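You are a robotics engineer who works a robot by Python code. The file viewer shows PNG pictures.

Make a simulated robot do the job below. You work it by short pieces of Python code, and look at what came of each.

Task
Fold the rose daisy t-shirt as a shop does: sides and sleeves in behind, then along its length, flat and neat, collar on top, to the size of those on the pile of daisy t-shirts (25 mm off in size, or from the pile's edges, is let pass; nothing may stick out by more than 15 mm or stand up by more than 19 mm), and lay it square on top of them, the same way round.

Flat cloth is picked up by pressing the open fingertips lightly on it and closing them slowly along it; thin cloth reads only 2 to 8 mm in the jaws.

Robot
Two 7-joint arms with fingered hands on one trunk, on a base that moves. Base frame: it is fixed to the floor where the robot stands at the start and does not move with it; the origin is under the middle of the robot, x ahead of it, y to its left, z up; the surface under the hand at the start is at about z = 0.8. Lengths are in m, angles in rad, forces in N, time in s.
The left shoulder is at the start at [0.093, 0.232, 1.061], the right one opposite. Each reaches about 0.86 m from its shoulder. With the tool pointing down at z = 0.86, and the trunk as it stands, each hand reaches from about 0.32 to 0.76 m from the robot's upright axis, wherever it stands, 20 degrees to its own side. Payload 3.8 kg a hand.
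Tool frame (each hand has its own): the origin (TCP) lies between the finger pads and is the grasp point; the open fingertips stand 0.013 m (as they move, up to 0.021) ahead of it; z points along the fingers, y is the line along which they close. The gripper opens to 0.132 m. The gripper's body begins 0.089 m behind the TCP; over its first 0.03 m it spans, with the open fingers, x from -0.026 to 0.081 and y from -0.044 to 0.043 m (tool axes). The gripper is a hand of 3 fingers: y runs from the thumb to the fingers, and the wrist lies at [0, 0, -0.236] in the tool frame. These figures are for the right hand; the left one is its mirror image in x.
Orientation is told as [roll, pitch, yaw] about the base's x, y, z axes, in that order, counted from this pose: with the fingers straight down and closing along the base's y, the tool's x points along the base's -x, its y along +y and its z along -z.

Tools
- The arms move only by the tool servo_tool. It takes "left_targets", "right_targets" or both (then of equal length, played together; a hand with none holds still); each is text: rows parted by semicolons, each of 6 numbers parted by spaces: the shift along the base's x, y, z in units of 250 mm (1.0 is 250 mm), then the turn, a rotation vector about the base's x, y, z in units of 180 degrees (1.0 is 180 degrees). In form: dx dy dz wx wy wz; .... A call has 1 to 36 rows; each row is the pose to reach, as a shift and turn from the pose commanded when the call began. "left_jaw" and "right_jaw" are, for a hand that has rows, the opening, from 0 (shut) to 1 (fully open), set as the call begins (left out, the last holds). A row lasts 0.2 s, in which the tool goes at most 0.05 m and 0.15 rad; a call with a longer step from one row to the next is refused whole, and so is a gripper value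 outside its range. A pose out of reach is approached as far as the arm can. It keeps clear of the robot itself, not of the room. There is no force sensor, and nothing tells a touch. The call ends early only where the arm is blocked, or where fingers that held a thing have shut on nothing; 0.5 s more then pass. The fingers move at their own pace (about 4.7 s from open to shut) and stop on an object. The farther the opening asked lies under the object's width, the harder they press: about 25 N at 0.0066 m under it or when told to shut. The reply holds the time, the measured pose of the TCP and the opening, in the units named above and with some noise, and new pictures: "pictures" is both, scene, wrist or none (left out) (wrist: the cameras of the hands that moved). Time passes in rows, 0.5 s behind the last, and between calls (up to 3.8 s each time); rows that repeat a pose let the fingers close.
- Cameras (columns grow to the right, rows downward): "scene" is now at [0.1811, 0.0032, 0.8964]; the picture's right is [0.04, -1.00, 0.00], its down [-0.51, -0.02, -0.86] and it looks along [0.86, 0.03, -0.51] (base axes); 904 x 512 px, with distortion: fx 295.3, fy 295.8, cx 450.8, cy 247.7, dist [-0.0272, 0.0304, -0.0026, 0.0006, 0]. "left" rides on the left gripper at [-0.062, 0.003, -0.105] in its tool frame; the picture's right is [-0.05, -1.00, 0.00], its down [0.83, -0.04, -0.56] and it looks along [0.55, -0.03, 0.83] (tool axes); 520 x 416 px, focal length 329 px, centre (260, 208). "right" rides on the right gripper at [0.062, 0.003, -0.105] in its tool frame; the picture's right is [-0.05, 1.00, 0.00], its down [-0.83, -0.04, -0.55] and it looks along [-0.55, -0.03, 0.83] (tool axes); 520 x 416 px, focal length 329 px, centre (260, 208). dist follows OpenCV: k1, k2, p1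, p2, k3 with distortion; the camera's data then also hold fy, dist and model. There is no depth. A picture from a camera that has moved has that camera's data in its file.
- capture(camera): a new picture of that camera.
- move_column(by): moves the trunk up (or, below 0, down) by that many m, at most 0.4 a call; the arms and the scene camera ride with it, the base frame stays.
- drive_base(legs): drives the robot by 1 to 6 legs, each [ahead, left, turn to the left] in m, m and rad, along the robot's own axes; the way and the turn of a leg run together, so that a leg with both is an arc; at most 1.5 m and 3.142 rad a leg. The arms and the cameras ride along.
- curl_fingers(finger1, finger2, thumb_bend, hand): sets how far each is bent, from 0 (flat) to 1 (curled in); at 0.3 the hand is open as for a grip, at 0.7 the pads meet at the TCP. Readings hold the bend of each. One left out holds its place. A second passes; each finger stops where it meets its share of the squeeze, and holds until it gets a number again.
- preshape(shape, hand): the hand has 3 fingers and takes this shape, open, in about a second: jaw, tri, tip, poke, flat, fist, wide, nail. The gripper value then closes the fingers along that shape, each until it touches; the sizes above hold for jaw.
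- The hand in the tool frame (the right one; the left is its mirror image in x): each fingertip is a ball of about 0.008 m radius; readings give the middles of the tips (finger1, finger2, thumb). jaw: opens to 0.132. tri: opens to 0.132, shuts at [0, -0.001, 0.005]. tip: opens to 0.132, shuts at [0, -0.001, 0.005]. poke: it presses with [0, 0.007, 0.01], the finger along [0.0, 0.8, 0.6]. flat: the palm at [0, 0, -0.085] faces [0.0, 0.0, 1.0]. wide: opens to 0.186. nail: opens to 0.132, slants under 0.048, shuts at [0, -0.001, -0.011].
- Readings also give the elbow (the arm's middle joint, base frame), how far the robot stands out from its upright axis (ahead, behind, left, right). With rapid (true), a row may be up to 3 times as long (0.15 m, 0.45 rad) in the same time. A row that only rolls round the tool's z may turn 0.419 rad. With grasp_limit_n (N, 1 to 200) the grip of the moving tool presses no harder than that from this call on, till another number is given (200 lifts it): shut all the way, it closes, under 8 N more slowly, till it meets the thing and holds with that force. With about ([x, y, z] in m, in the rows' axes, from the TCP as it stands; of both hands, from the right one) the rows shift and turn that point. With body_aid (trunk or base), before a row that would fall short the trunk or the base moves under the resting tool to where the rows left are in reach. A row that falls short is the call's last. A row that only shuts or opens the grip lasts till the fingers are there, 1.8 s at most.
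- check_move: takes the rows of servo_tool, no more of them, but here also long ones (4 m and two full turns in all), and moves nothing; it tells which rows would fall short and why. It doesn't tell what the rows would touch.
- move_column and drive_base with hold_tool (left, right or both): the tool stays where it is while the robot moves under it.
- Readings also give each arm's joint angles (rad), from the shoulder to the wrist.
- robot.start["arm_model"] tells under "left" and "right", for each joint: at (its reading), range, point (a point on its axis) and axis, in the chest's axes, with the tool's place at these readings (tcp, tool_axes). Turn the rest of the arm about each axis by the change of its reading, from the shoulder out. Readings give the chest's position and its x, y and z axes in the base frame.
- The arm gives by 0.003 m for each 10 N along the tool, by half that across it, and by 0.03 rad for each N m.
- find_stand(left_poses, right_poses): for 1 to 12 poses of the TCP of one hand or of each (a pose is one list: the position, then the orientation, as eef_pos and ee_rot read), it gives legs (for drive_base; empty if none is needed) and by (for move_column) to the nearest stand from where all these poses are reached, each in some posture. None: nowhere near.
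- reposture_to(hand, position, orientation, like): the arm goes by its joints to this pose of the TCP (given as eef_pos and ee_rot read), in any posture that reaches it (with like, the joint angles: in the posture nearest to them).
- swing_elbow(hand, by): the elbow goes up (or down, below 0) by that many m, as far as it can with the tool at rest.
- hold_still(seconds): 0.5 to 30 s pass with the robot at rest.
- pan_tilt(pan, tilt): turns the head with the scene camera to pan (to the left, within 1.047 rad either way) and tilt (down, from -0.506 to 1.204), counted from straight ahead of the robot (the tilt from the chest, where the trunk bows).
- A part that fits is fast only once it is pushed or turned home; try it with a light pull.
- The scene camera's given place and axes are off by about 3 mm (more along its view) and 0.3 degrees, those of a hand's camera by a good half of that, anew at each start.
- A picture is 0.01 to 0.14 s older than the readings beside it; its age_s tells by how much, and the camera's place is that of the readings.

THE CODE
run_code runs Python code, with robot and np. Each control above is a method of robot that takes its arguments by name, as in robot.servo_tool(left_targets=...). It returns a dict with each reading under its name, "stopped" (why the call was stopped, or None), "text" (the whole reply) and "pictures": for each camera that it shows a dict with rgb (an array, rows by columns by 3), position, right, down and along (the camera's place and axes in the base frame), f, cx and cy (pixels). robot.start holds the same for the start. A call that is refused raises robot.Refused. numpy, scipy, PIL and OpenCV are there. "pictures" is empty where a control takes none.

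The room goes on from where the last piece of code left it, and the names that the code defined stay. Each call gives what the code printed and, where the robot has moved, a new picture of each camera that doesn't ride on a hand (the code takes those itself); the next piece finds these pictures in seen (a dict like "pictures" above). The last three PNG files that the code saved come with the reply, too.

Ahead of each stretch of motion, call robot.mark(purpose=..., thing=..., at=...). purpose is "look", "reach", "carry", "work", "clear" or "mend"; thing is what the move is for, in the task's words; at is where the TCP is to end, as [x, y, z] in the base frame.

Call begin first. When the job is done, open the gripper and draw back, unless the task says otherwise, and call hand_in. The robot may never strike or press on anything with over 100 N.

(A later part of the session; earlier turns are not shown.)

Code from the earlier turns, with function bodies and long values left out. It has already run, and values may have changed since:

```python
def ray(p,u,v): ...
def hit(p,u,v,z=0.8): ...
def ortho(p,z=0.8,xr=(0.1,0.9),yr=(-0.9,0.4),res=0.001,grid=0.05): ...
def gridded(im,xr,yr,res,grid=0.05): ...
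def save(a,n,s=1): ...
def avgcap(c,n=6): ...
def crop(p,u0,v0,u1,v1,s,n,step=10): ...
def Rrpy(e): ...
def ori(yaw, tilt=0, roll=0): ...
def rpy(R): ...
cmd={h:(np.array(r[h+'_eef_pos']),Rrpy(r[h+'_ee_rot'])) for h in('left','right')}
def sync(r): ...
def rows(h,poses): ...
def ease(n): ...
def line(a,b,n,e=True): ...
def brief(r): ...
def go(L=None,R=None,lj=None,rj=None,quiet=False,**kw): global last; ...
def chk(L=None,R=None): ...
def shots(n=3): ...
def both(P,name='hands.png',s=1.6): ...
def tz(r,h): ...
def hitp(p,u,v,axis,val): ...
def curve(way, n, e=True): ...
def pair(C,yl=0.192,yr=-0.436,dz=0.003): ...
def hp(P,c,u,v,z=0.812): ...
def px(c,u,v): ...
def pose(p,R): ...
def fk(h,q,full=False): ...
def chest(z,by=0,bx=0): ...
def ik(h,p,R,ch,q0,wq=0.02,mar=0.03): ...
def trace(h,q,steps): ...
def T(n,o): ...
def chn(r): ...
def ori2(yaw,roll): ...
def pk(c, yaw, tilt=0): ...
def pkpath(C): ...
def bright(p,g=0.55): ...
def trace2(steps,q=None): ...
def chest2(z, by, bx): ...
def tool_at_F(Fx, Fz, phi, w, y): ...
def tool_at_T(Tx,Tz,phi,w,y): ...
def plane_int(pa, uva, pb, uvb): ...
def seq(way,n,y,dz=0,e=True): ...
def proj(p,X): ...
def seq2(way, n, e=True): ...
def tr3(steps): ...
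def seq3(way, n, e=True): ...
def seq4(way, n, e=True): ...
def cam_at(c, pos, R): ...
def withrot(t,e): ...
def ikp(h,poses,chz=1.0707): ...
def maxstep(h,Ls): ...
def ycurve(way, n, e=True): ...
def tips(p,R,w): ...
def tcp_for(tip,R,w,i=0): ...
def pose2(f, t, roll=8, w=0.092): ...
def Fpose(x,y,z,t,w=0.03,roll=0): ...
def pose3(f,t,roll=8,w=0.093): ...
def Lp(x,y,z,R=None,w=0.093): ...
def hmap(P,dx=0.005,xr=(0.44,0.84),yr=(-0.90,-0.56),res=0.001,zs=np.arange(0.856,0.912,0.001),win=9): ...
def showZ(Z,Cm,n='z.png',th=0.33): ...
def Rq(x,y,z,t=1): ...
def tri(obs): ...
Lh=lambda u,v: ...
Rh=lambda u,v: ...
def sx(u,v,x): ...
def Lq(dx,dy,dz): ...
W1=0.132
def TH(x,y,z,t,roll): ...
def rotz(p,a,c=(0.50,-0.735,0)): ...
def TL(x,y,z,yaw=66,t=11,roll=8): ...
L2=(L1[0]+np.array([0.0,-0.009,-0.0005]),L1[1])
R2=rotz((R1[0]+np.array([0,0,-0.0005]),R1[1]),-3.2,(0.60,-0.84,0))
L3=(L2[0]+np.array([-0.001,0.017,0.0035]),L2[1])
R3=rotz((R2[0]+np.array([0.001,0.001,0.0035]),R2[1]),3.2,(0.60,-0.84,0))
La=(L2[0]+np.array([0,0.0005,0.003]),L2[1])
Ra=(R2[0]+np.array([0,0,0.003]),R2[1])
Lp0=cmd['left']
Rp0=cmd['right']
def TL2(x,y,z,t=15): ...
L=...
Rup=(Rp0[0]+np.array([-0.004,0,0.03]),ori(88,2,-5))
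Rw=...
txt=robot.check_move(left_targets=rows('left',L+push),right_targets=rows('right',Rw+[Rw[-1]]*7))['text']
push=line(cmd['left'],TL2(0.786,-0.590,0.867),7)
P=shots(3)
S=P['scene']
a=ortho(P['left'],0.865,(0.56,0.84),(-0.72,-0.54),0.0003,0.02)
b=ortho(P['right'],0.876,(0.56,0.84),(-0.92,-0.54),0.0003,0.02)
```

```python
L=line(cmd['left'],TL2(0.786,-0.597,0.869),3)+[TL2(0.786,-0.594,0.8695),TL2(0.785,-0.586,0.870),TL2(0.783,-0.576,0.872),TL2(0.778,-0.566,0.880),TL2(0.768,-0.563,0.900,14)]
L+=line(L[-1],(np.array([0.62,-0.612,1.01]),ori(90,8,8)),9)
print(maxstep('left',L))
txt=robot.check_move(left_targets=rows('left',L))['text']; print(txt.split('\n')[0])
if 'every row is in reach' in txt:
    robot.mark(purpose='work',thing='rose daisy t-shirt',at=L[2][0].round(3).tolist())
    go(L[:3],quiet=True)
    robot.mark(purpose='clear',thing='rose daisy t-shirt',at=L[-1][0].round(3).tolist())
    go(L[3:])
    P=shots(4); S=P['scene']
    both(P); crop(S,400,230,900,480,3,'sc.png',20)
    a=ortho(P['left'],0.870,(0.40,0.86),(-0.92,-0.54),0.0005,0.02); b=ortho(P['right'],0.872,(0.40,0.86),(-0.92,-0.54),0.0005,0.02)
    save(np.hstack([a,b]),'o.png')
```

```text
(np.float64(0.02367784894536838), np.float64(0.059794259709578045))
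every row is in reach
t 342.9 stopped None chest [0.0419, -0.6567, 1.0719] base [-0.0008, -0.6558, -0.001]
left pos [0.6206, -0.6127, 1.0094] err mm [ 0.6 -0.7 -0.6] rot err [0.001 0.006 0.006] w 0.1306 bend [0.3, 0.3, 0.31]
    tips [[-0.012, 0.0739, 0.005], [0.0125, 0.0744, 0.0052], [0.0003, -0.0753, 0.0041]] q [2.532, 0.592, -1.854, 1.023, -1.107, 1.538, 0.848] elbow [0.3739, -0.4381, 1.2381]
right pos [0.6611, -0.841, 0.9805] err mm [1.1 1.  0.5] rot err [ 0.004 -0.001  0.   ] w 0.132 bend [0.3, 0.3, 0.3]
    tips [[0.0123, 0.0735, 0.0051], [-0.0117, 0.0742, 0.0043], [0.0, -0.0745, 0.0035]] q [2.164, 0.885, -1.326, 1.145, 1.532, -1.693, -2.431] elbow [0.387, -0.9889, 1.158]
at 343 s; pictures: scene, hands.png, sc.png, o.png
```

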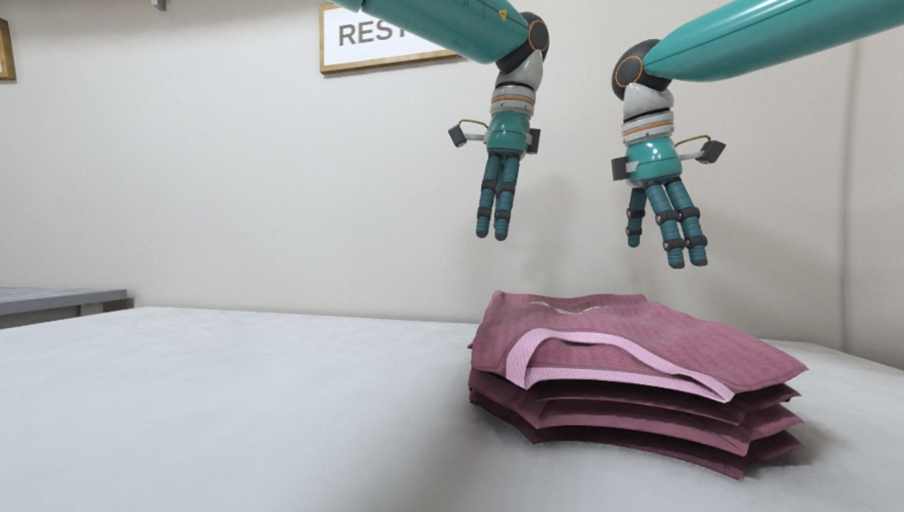

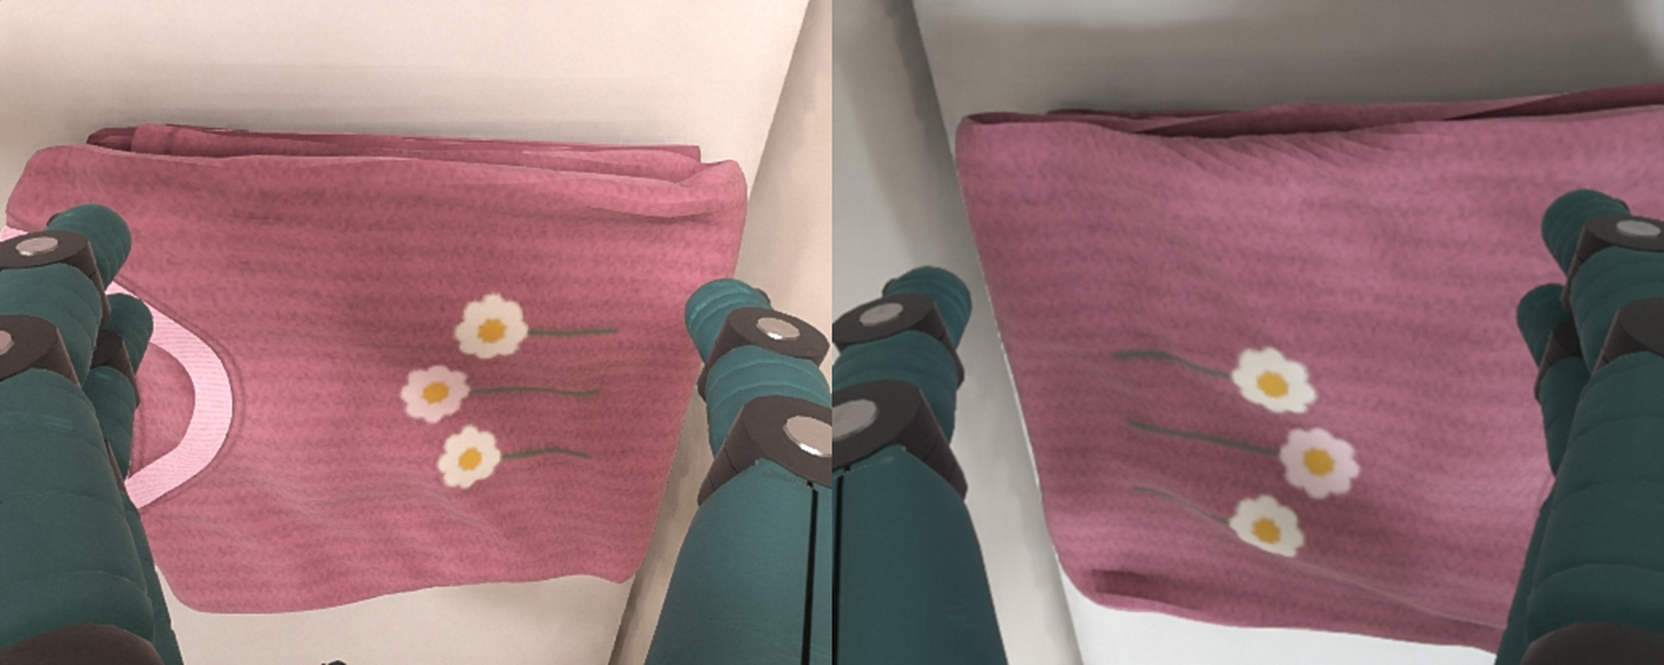

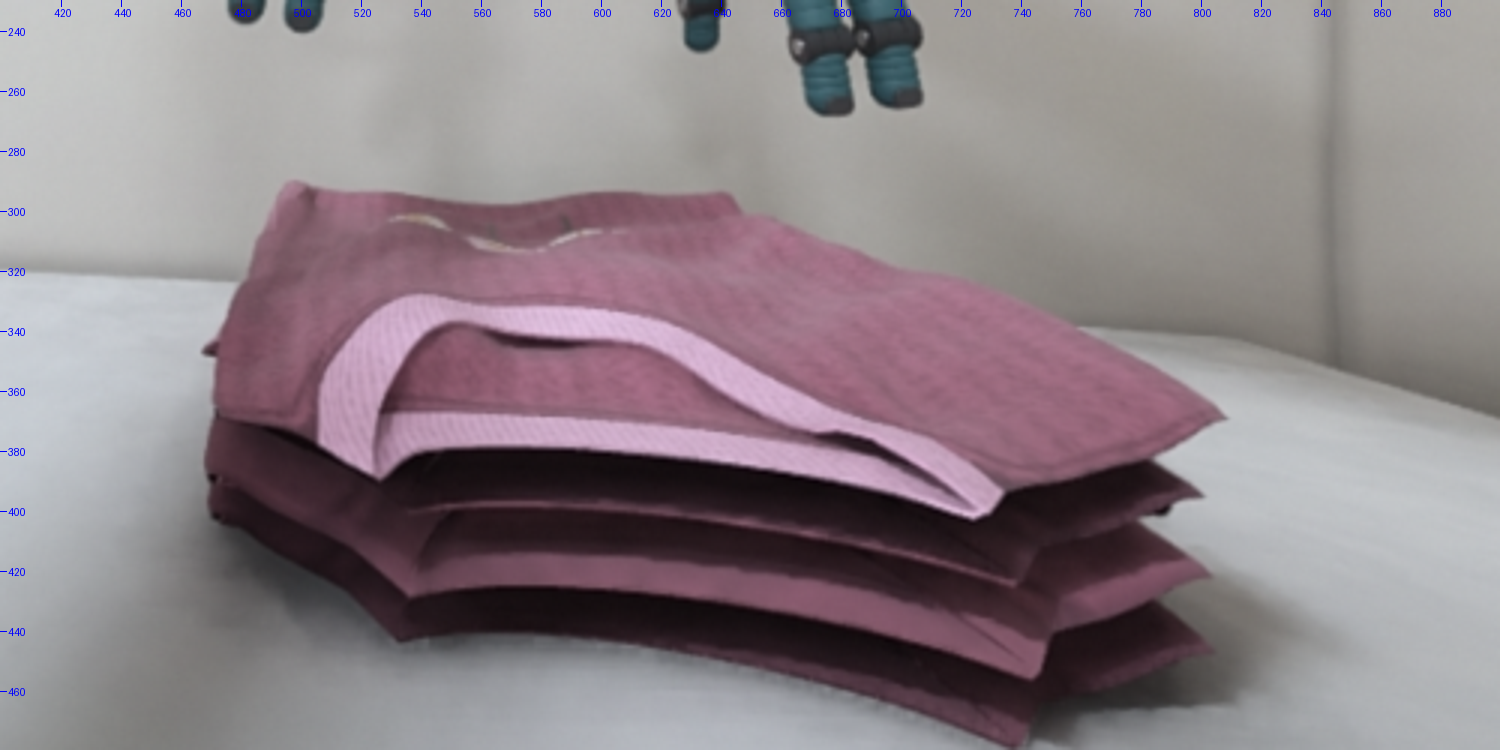

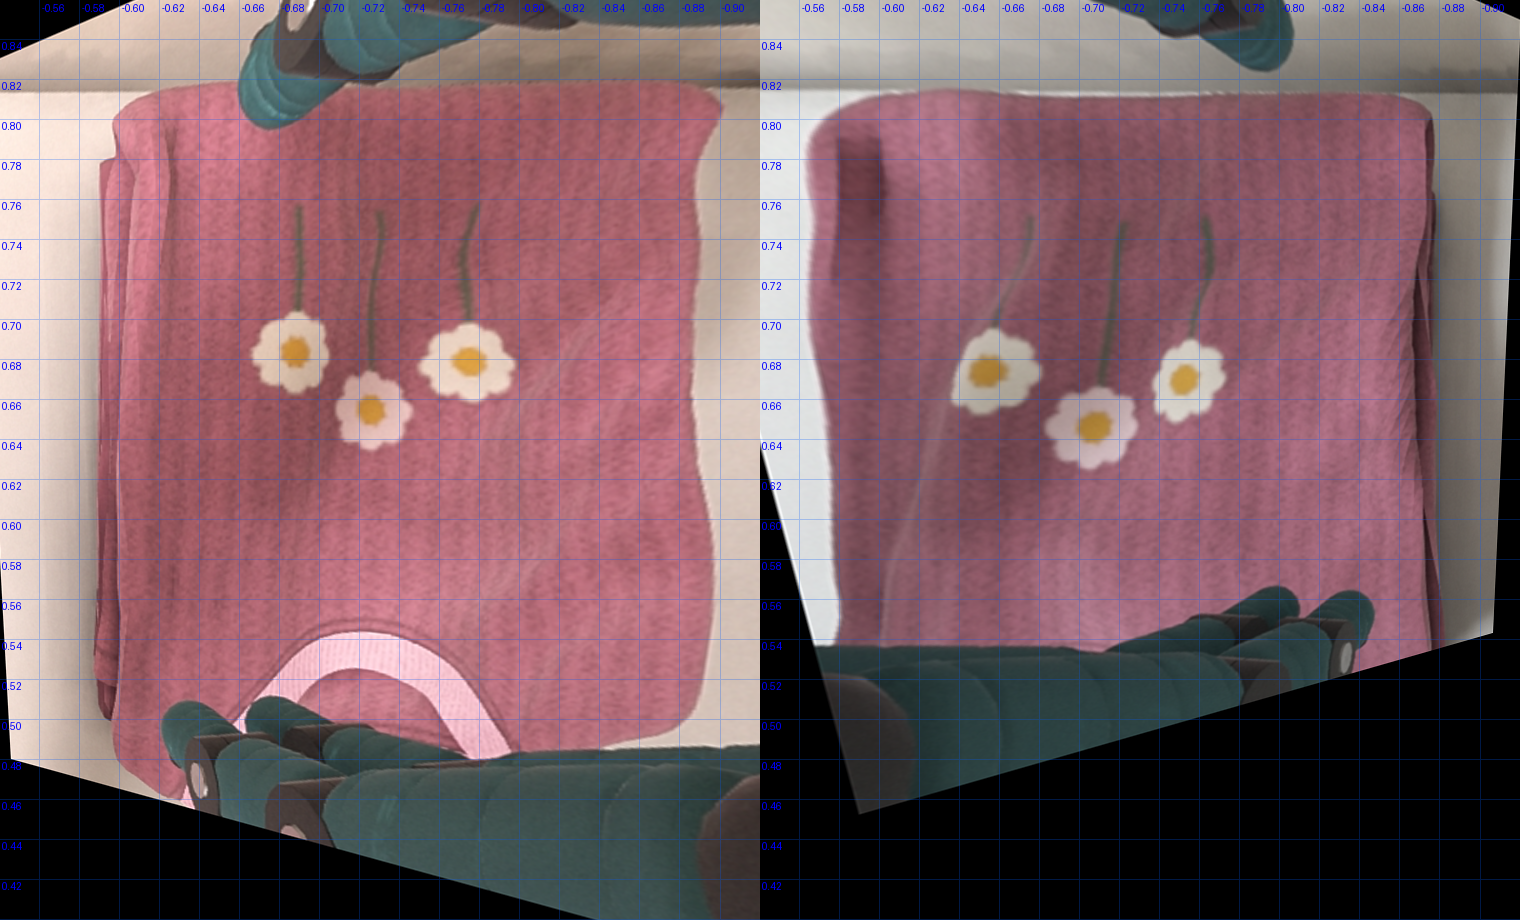

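```python
L=line(cmd['left'],(np.array([0.53,-0.585,1.07]),ori(90,4,8)),8)
Rw=line(cmd['right'],(np.array([0.55,-0.835,1.06]),ori(90,4,-6)),8)
txt=robot.check_move(left_targets=rows('left',L),right_targets=rows('right',Rw))['text']; print(txt)
try: print(ikp('right',Rw[-1:]))
except Exception as e: print(e)
if 'every row is in reach' in txt:
    robot.mark(purpose='clear',thing='rose daisy t-shirt',at=L[-1][0].round(3).tolist())
    r=go(L,Rw)
    print([ (k,r[k]) for k in r if 'stand' in k])
    P=shots(5); S=P['scene']
    both(P); crop(S,400,230,900,480,3,'sc.png',20)
    a=ortho(P['left'],0.868,(0.40,0.86),(-0.92,-0.54),0.0005,0.02); b=ortho(P['right'],0.868,(0.40,0.86),(-0.92,-0.54),0.0005,0.02)
    save(np.hstack([a,b]),'o.png')
```

```text
every row is in reach
left fingertips at the last pose, as now bent (base frame): [[0.457, -0.573, 1.061], [0.457, -0.596, 1.058], [0.606, -0.586, 1.071]]
right fingertips at the last pose, as now bent (base frame): [[0.478, -0.847, 1.052], [0.478, -0.824, 1.049], [0.626, -0.834, 1.062]]
(array([ 2.26,  1.04, -1.26,  1.44,  1.77, -1.9 , -2.22]), np.float64(0.0), np.float64(0.0), array([ 0.35 , -1.027,  1.201]))
t 345.0 stopped None chest [0.0417, -0.6563, 1.0709] base [-0.0008, -0.6558, -0.001]
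left pos [0.5314, -0.586, 1.0697] err mm [ 1.4 -1.  -0.3] rot err [-0.004 -0.002 -0.002] w 0.1306 bend [0.3, 0.3, 0.31]
    tips [[-0.012, 0.0739, 0.005], [0.0125, 0.0744, 0.0052], [0.0003, -0.0753, 0.0041]] q [2.714, 0.805, -1.843, 1.377, -0.986, 1.616, 0.99] elbow [0.3339, -0.3791, 1.293]
right pos [0.5511, -0.8348, 1.0604] err mm [1.1 0.2 0.4] rot err [-0.003 -0.003  0.002] w 0.132 bend [0.3, 0.3, 0.3]
    tips [[0.0123, 0.0735, 0.0051], [-0.0117, 0.0742, 0.0043], [0.0, -0.0745, 0.0035]] q [2.365, 1.068, -1.374, 1.47, 1.833, -1.845, -2.215] elbow [0.348, -1.0301, 1.216]
[('stands out', [0.64, 0.28, 0.35, 0.44])]
at 345 s; pictures: scene, hands.png, sc.png, o.png
```

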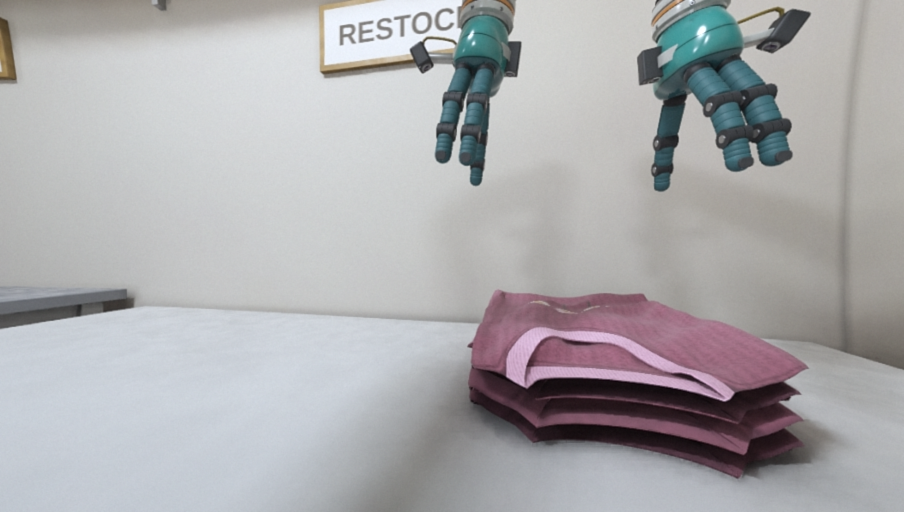

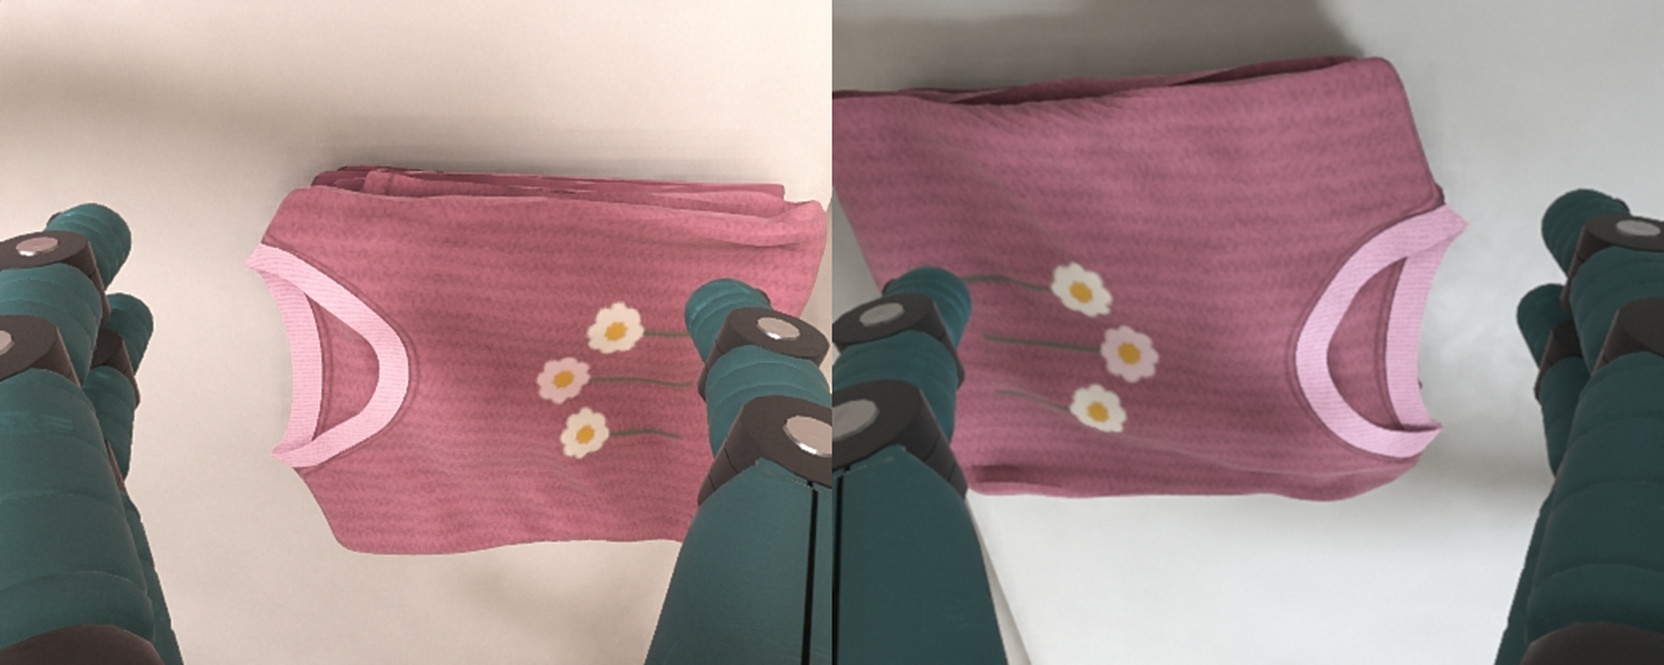

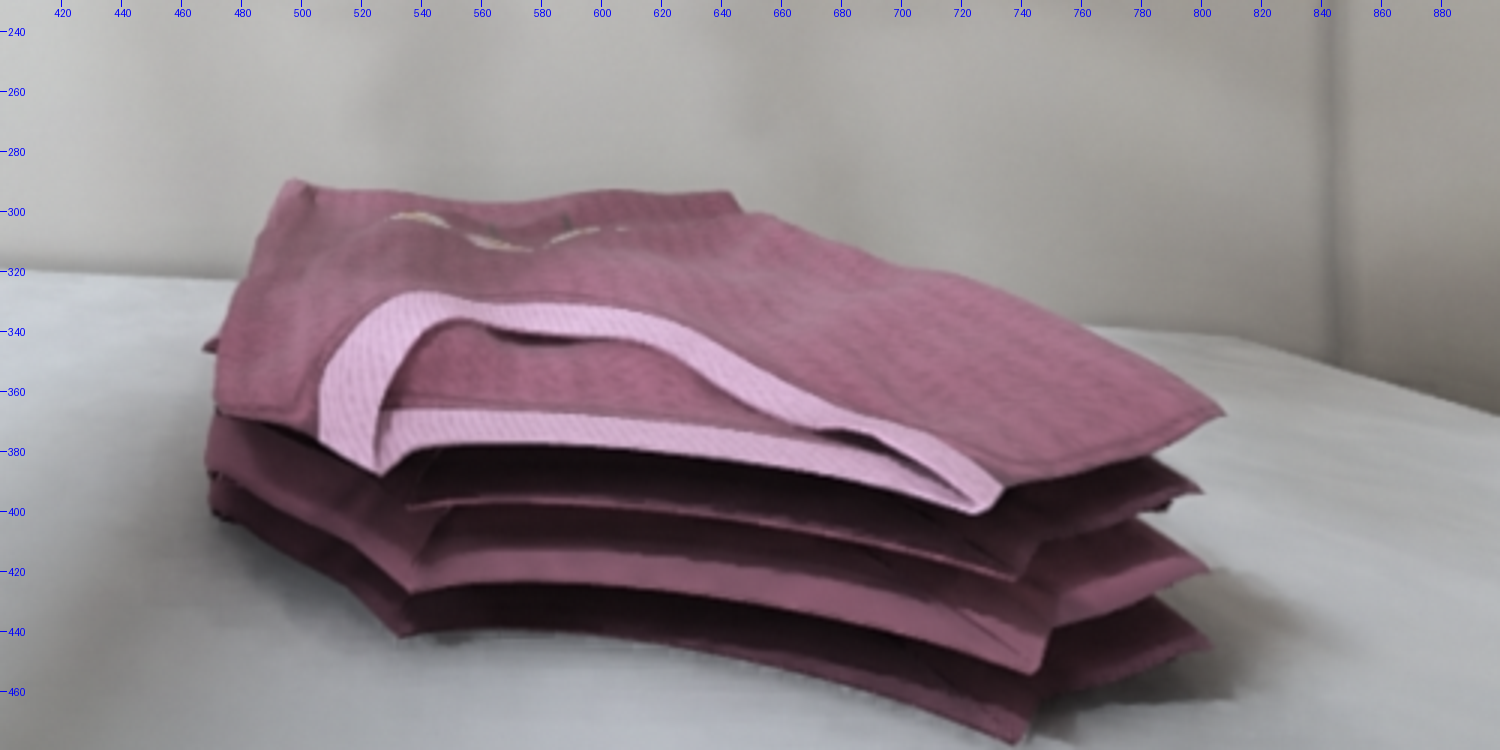

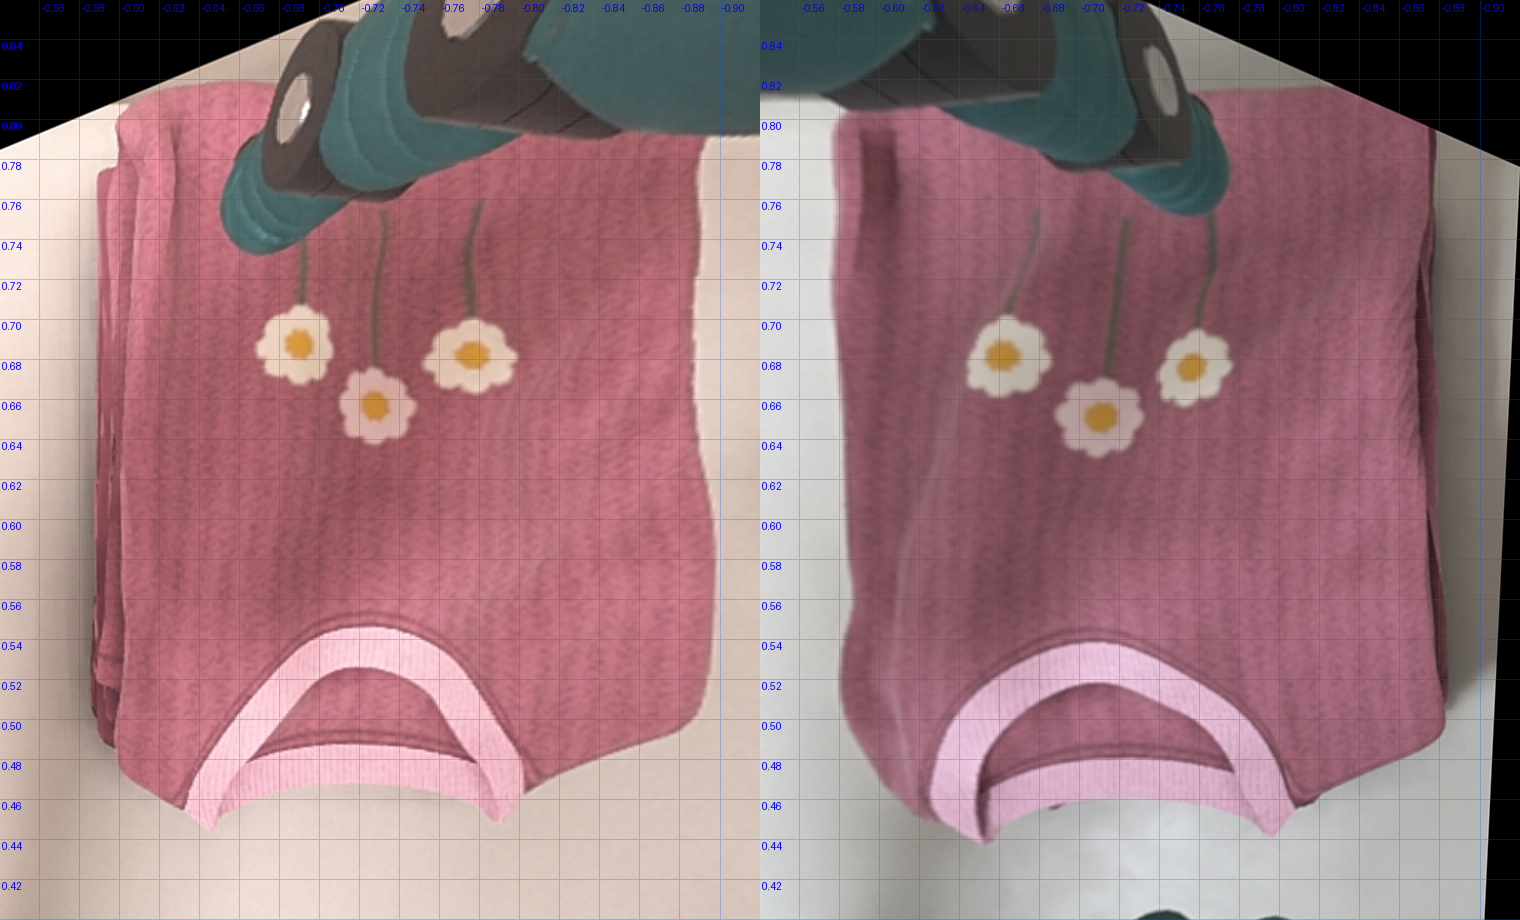

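```python
print('collar L',tri([Lh(247,263),Rh(1441,428),(S,526,388)]))
print('collar R',tri([Lh(272,455),Rh(1467,227),(S,724,401)]))
print('hem L',hp(P,'left',372,171,0.861),'sh R',hp(P,'right',1378,58,0.87),'hem R',hp(P,'right',1335,57,0.863))
print('far L top',sx(497,289.5,0.78),'far R top',sx(641,293,0.787),'daisy L',sx(538,301,0.675),'middle',sx(566,311,0.65))
```

```text
collar L (array([ 0.4389, -0.649 ,  0.857 ]), [np.float64(4.6), np.float64(5.8), np.float64(4.6)])
collar R (array([ 0.4431, -0.7951,  0.8597]), [np.float64(5.4), np.float64(4.9), np.float64(3.1)])
hem L [ 0.5215 -0.5893  0.861 ] sh R [ 0.498  -0.8816  0.87  ] hem R [ 0.5188 -0.8829  0.863 ]
far L top [ 0.78  -0.614  0.89 ] far R top [ 0.787 -0.879  0.889] daisy L [ 0.675 -0.684  0.887] middle [ 0.65  -0.722  0.878]
at 345 s; pictures: none, as the robot has not moved
```

Request:
hand_in()

```text
Handed in.
```

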